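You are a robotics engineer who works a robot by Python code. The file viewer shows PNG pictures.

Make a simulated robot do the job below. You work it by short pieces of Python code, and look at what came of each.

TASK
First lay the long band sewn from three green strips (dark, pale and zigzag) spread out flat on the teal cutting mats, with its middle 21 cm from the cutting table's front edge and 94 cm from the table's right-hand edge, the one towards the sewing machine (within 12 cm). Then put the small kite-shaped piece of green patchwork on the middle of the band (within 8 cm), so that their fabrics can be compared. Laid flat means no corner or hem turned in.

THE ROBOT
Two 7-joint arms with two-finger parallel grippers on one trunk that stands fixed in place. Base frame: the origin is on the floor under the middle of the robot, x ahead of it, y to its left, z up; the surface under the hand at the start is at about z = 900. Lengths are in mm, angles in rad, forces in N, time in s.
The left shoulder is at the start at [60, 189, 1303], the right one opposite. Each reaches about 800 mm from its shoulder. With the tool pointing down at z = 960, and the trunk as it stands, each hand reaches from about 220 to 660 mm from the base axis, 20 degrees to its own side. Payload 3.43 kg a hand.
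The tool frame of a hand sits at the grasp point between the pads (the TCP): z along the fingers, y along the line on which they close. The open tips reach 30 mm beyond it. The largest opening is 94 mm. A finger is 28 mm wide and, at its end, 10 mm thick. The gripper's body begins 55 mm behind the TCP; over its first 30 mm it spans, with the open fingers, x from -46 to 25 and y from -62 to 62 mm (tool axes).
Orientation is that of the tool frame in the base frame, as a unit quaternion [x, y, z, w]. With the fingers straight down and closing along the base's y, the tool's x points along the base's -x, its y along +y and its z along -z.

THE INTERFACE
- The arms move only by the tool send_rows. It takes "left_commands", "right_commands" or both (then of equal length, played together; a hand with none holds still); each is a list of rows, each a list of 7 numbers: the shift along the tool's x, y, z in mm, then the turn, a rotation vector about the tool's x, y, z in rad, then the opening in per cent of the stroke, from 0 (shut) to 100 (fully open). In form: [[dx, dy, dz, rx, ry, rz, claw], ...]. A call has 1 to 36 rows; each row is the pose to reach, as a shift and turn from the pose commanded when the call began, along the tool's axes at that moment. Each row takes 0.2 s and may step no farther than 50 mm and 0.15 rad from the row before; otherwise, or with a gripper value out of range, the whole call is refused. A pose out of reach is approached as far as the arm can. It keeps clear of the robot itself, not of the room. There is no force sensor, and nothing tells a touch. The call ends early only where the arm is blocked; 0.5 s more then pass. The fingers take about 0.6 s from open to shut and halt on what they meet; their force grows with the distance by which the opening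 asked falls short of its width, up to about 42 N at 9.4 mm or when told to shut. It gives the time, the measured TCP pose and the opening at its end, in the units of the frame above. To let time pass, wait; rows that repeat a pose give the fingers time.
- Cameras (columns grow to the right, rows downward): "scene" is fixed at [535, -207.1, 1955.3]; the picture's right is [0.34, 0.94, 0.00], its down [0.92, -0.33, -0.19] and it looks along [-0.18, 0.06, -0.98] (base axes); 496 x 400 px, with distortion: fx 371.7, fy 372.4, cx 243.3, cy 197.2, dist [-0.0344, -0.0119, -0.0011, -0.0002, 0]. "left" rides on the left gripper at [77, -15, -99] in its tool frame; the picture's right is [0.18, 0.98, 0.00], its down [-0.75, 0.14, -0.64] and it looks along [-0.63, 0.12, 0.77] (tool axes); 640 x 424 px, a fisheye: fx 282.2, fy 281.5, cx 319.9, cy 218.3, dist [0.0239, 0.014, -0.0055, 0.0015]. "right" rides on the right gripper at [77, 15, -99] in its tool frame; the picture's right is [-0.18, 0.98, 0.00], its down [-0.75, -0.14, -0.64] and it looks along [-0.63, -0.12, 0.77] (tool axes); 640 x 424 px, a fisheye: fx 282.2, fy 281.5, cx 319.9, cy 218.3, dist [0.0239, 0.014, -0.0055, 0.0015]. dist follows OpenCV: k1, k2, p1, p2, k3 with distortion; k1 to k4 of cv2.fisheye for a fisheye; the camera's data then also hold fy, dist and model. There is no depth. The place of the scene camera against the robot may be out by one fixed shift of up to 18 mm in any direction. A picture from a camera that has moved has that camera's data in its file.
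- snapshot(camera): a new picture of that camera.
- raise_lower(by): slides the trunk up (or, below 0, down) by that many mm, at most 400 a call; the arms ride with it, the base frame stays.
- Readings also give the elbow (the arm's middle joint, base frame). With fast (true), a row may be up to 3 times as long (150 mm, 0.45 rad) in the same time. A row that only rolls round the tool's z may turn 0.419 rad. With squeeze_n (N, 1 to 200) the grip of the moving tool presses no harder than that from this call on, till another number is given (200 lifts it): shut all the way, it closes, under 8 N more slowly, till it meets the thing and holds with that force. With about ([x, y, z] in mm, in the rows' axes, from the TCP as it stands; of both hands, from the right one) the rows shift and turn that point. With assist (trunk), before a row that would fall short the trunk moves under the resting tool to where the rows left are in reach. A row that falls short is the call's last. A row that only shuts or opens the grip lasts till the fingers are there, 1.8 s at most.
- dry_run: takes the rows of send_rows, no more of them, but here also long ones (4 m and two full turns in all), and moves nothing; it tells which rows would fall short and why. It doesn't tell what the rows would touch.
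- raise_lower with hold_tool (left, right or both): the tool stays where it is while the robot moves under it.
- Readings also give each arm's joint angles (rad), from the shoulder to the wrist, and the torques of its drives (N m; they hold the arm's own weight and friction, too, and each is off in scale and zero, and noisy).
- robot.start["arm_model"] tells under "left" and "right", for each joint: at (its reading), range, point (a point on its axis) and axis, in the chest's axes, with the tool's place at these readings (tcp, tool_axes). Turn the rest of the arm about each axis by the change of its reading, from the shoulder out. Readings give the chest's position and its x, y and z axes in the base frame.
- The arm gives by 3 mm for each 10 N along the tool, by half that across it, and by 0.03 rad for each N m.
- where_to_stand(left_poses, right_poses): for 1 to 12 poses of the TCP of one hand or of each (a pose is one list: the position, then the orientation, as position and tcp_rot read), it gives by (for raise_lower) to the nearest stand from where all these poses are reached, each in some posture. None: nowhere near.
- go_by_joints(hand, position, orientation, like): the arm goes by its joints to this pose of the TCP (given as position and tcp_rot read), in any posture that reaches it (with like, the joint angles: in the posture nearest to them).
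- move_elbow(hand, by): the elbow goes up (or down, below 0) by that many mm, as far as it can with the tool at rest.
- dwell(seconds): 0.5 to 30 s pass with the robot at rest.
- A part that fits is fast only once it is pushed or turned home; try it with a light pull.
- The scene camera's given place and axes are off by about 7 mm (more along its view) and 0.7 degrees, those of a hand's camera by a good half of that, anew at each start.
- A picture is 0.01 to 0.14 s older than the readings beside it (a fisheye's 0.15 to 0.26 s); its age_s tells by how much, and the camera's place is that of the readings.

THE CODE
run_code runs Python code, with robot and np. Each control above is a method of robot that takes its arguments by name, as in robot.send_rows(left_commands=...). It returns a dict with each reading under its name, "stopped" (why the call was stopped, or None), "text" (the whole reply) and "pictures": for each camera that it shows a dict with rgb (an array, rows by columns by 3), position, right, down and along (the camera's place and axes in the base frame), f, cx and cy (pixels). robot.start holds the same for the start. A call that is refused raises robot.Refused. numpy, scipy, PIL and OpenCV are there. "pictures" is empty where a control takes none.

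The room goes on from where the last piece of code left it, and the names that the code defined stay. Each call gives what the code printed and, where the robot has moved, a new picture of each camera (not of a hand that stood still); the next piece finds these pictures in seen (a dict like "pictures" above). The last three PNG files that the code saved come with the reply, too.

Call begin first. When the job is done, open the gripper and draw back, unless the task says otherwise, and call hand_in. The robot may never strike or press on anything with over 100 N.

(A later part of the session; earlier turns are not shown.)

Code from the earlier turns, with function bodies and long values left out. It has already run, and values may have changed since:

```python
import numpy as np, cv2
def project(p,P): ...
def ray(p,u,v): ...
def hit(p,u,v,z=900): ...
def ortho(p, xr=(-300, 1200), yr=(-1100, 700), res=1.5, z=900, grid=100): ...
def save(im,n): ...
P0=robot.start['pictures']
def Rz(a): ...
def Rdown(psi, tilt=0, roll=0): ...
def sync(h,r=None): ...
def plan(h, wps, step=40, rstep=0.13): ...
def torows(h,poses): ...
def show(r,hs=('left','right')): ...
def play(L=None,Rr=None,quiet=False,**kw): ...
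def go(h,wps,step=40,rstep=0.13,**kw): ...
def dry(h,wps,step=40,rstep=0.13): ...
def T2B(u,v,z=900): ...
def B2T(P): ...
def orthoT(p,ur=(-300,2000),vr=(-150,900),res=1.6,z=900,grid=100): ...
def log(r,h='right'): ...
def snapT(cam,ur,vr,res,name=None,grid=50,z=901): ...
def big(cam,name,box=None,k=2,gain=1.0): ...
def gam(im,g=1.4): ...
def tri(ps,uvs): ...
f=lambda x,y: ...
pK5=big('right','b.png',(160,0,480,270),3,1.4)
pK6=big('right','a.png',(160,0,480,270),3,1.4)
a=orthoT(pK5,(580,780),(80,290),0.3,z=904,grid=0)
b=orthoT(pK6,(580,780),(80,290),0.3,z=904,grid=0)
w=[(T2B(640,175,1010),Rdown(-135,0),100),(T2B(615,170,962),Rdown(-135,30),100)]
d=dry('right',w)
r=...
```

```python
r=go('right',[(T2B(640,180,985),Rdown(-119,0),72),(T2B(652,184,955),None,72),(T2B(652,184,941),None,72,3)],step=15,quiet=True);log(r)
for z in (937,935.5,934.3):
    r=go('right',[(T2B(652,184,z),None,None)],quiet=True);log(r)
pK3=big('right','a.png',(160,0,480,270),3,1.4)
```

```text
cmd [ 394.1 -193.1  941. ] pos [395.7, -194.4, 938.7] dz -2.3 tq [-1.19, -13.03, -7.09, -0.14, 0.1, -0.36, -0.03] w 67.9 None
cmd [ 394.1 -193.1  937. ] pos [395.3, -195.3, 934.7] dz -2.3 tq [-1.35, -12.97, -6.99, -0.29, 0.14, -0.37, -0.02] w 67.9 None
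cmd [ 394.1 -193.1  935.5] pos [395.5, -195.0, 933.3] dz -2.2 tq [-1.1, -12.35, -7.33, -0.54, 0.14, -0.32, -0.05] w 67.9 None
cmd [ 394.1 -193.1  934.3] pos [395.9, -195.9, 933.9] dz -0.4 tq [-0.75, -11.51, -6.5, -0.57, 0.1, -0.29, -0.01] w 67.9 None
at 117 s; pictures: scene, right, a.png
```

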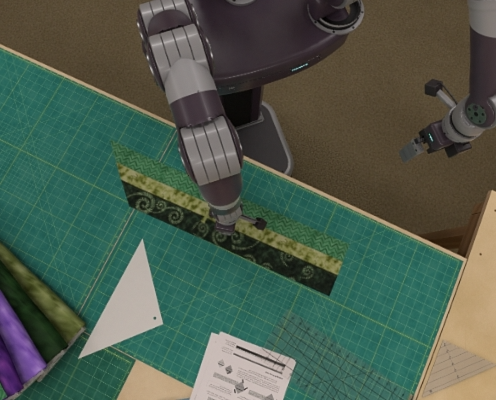

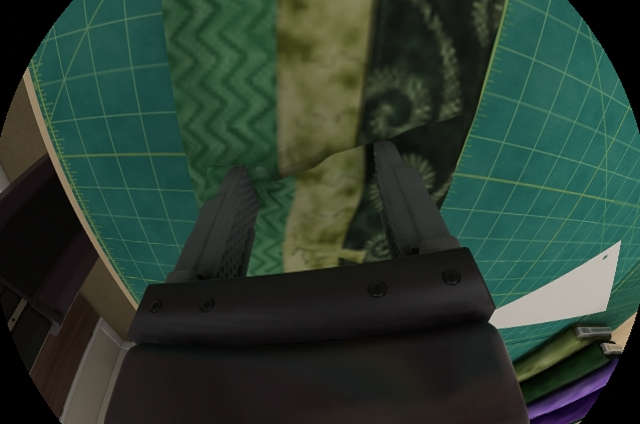

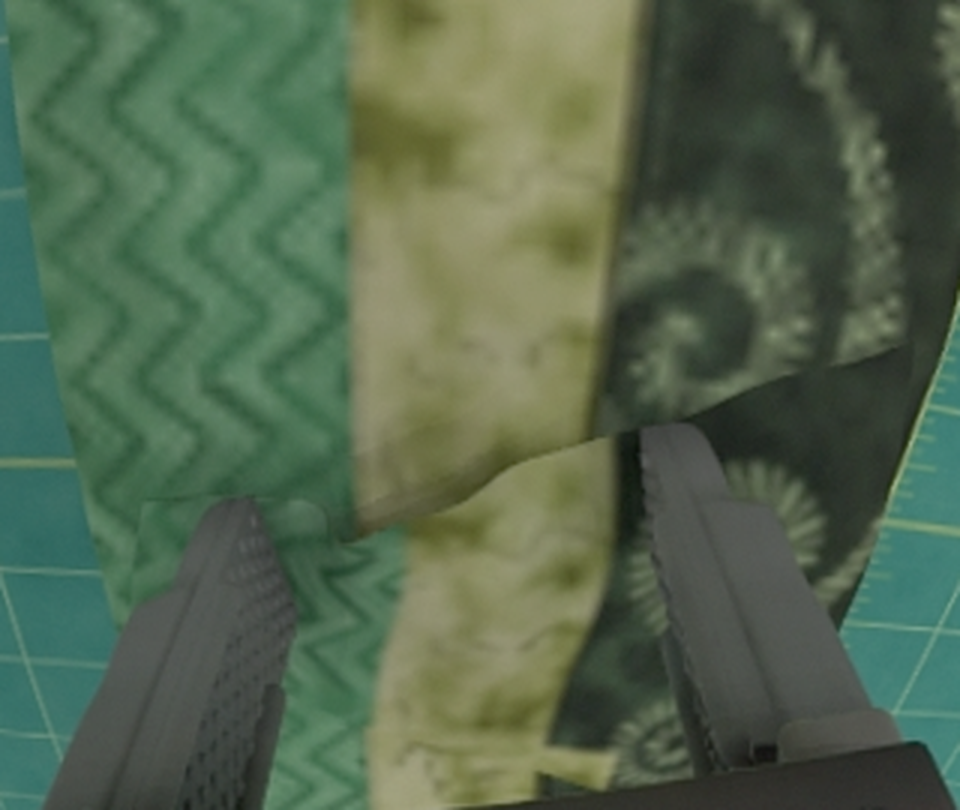

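```python
r=go('right',[(T2B(652.5,182,934.3),None,91,2)],quiet=True);log(r)
pK4=big('right','a.png',(160,0,480,270),3,1.4)
r=go('right',[(T2B(652.5,182,944),None,91,3),(T2B(660,185,975),None,91),(T2B(700,191,1000),Rdown(-135),100)],step=15,quiet=True);log(r)
pK5=big('right','b.png',(160,0,480,270),3,1.4)
save(gam(orthoT(pK5,(570,790),(80,290),0.25,z=904,grid=0)),'ab.png')
```

```text
cmd [ 392.3 -192.1  934.3] pos [394.6, -195.0, 933.0] dz -1.3 tq [-1.53, -11.85, -6.05, 0.29, 0.12, -0.13, -0.02] w 85.5 None
cmd [ 365.1 -232.  1000. ] pos [366.8, -235.6, 999.0] dz -1.0 tq [-1.39, -10.82, -7.37, -0.46, 0.12, -0.24, -0.03] w 93.5 None
at 120 s; pictures: scene, right, a.png, b.png, ab.png
```

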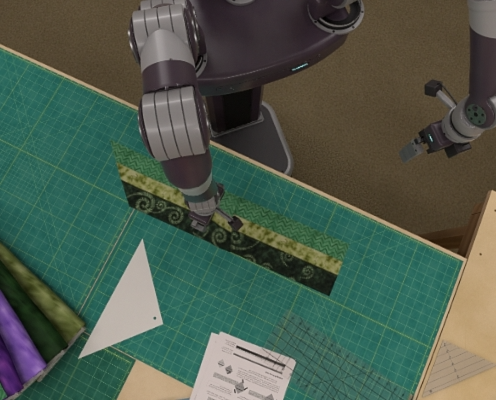

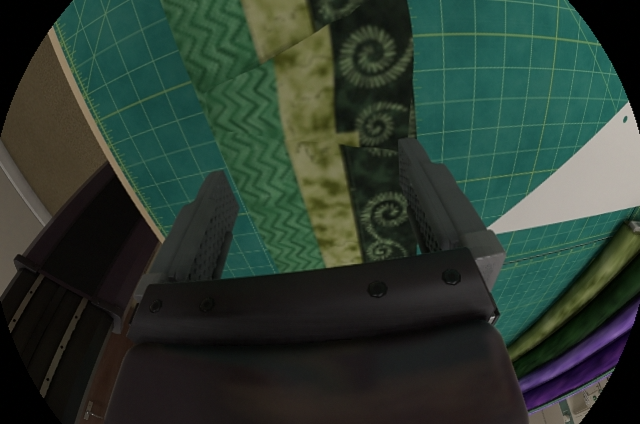

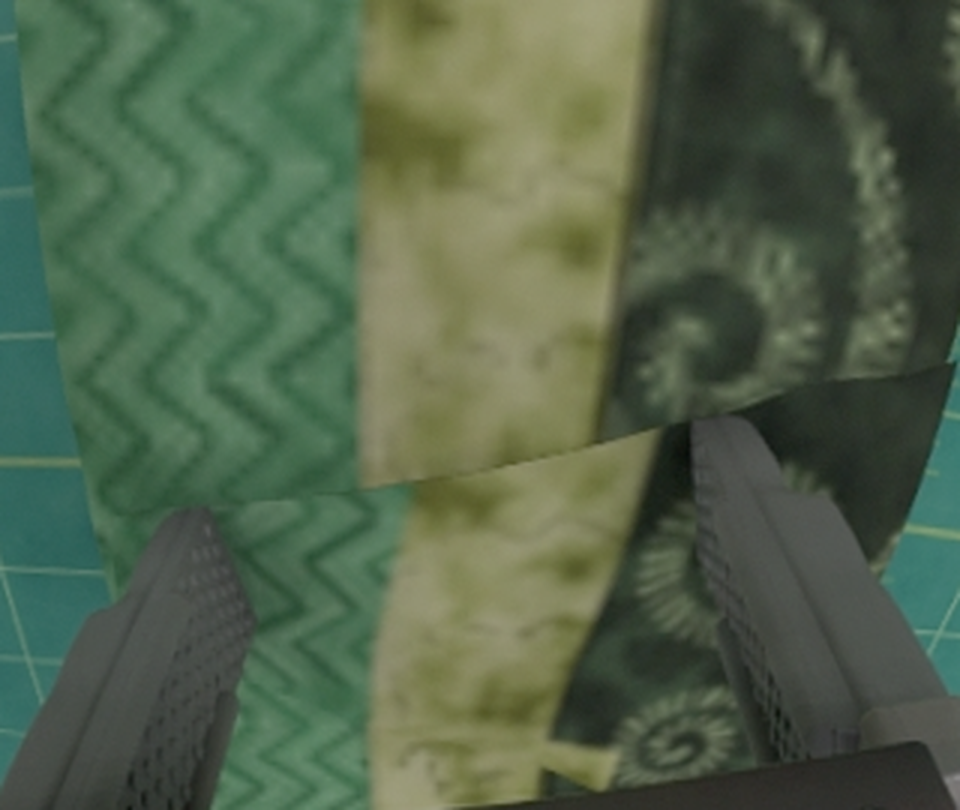

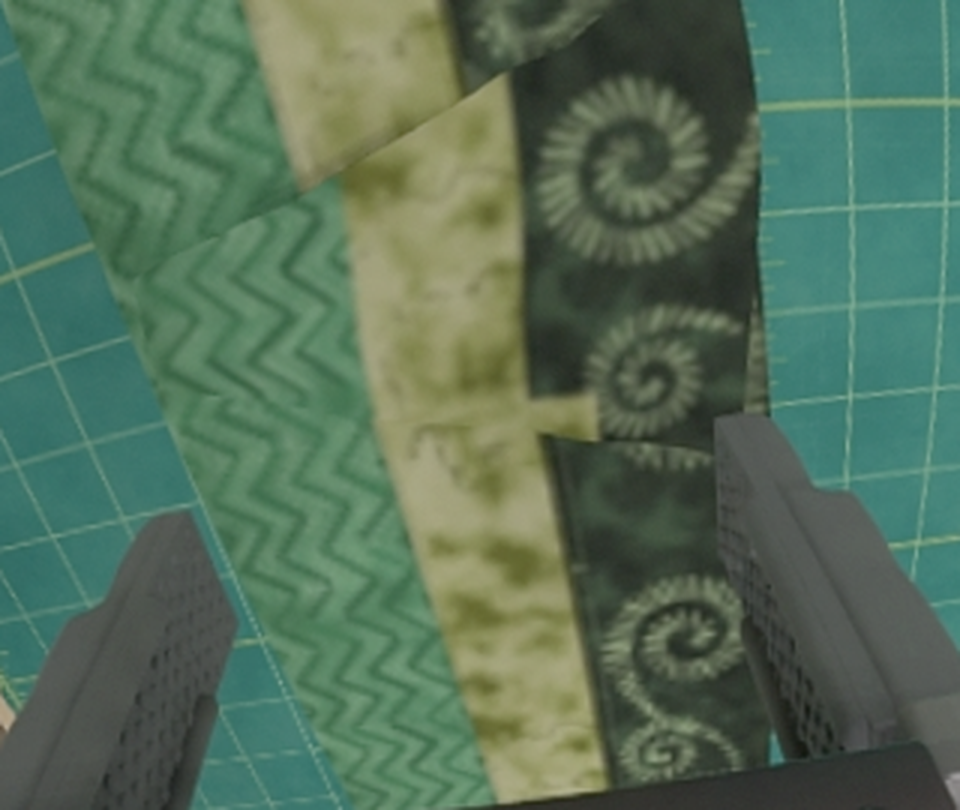

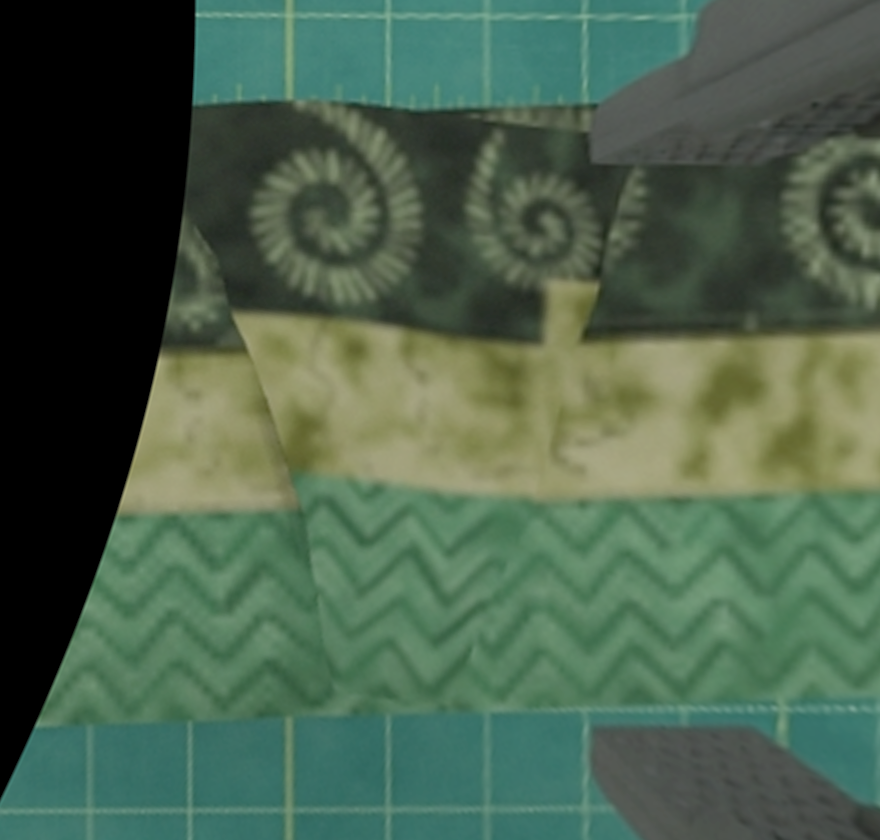

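```python
r=go('right',[(T2B(700,191,1130),Rdown(-90),100),(T2B(700,230,1200),Rdown(-45),100)],quiet=True);log(r)
pF=robot.snapshot(camera='right')['pictures']['right']
r=go('right',[((170,-560,1240),Rdown(-110,10),100)],quiet=True);log(r)
robot.dwell(seconds=3)
pS=robot.snapshot(camera='scene')['pictures']['scene']
pR=robot.snapshot(camera='right')['pictures']['right']
a=orthoT(P0['scene'],(-250,1300),(-50,750),1.4,z=902);b=orthoT(pS,(-250,1300),(-50,750),1.4,z=902)
save(gam(np.vstack([a,b]),1.2),'cmp.png')
save(gam(orthoT(pF,(280,1130),(40,340),0.62,z=903,grid=50)),'band.png')
save(orthoT(pR,(900,1750),(-60,600),0.9,z=900),'edge.png')
# band outline from the scene map
poly=np.array([[320,103],[1087,119],[938,273],[319,259]],np.float32)
M=cv2.moments(poly);c=np.array([M['m10'],M['m01']])/M['m00'];print('band centroid',c,'from right edge',1632-c[0])
```

```text
cmd [ 392.7 -259.6 1200. ] pos [394.4, -261.6, 1198.3] dz -1.7 tq [-1.41, -8.72, -7.68, -3.5, 0.09, -0.25, -0.02] w 93.5 None
cmd [ 170. -560. 1240.] pos [171.8, -562.1, 1239.4] dz -0.6 tq [-1.12, -9.61, -8.27, -3.9, 0.07, -0.42, -0.04] w 93.5 None
band centroid [667.77331859 185.76180824] from right edge 964.2266814077759
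at 130 s; pictures: scene, right, cmp.png, band.png, edge.png
```

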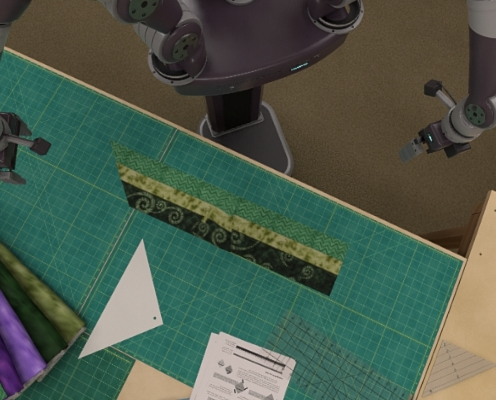

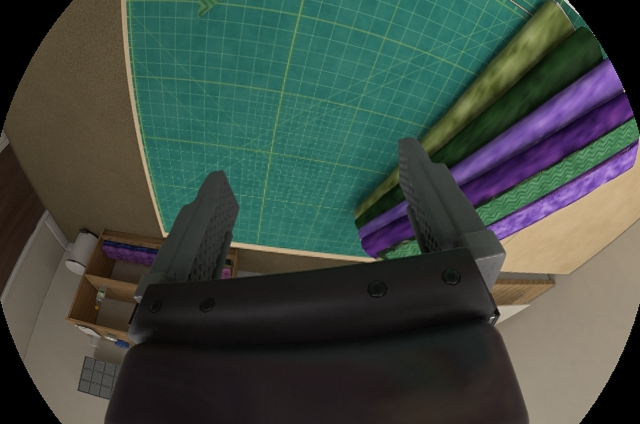

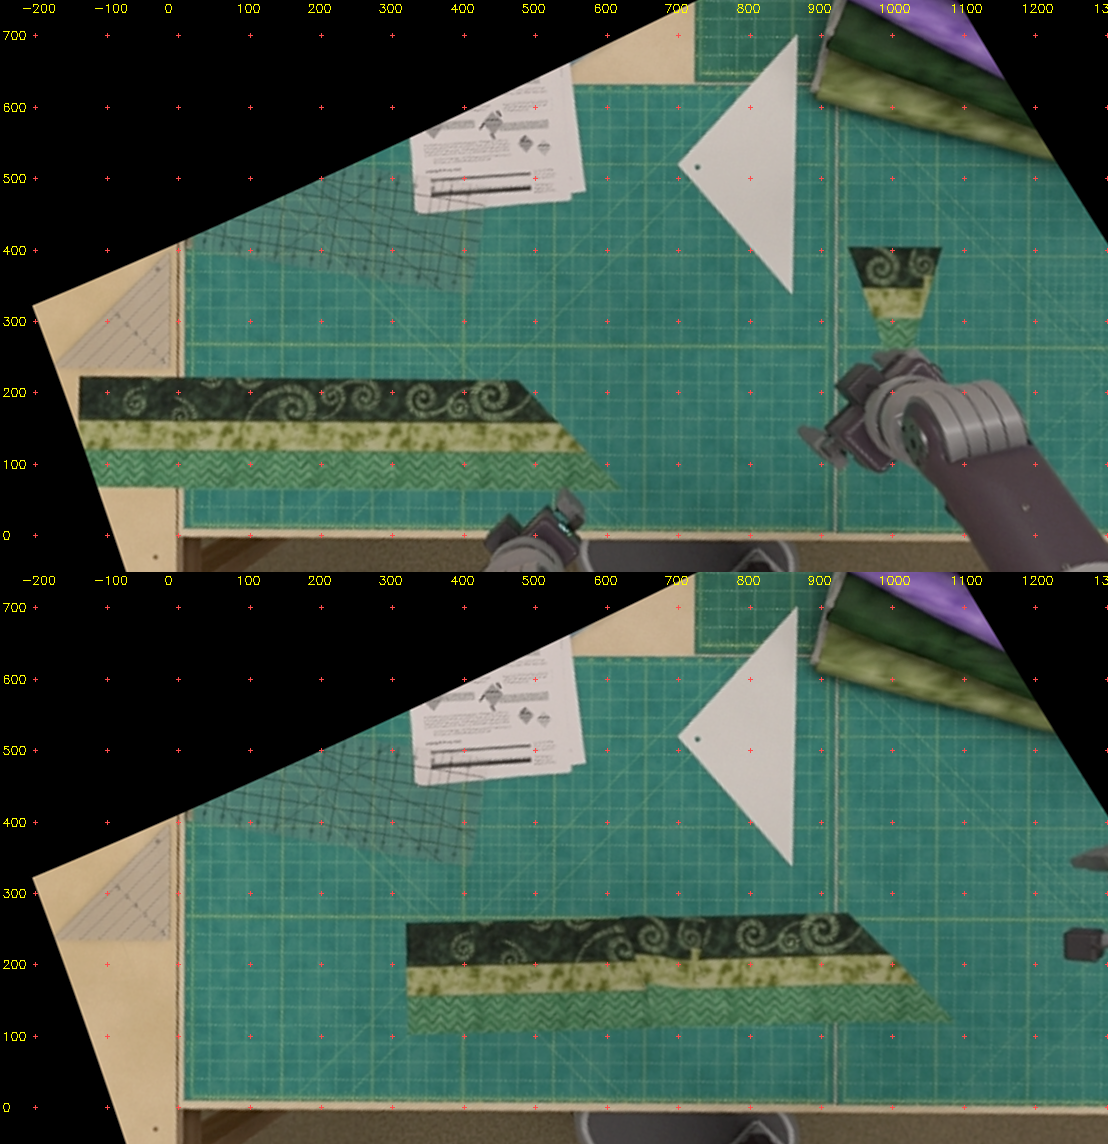

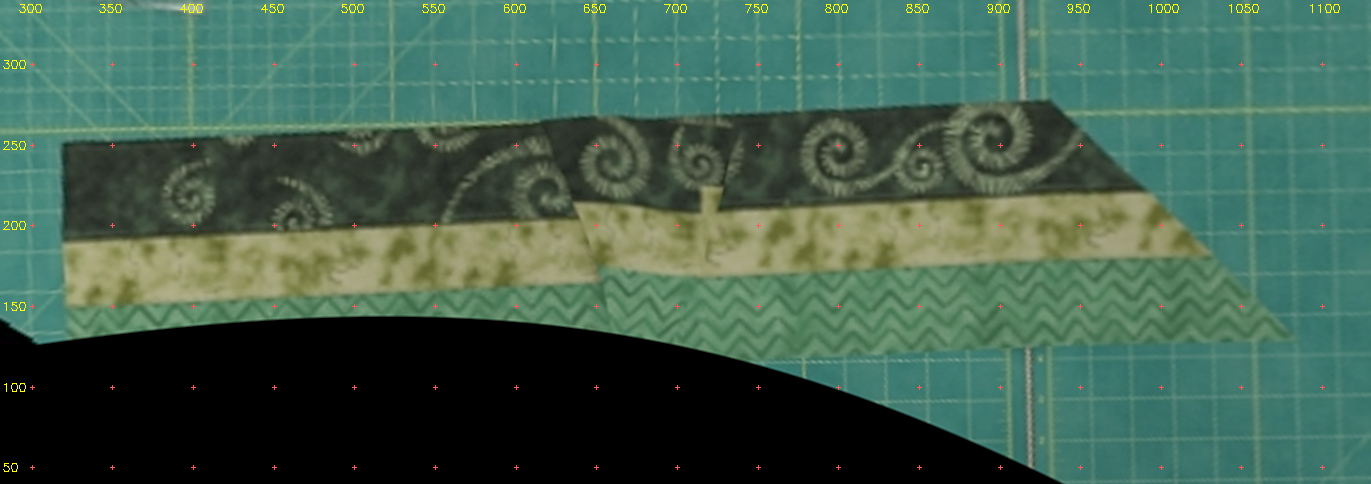

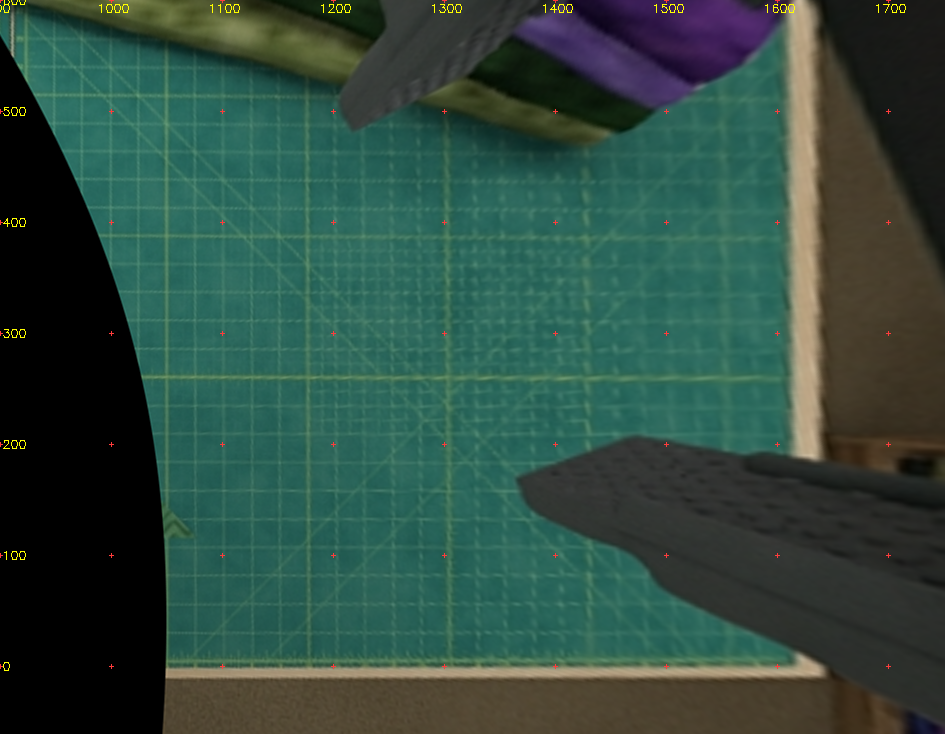

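Request:
hand_in()

```text
Handed in.
```

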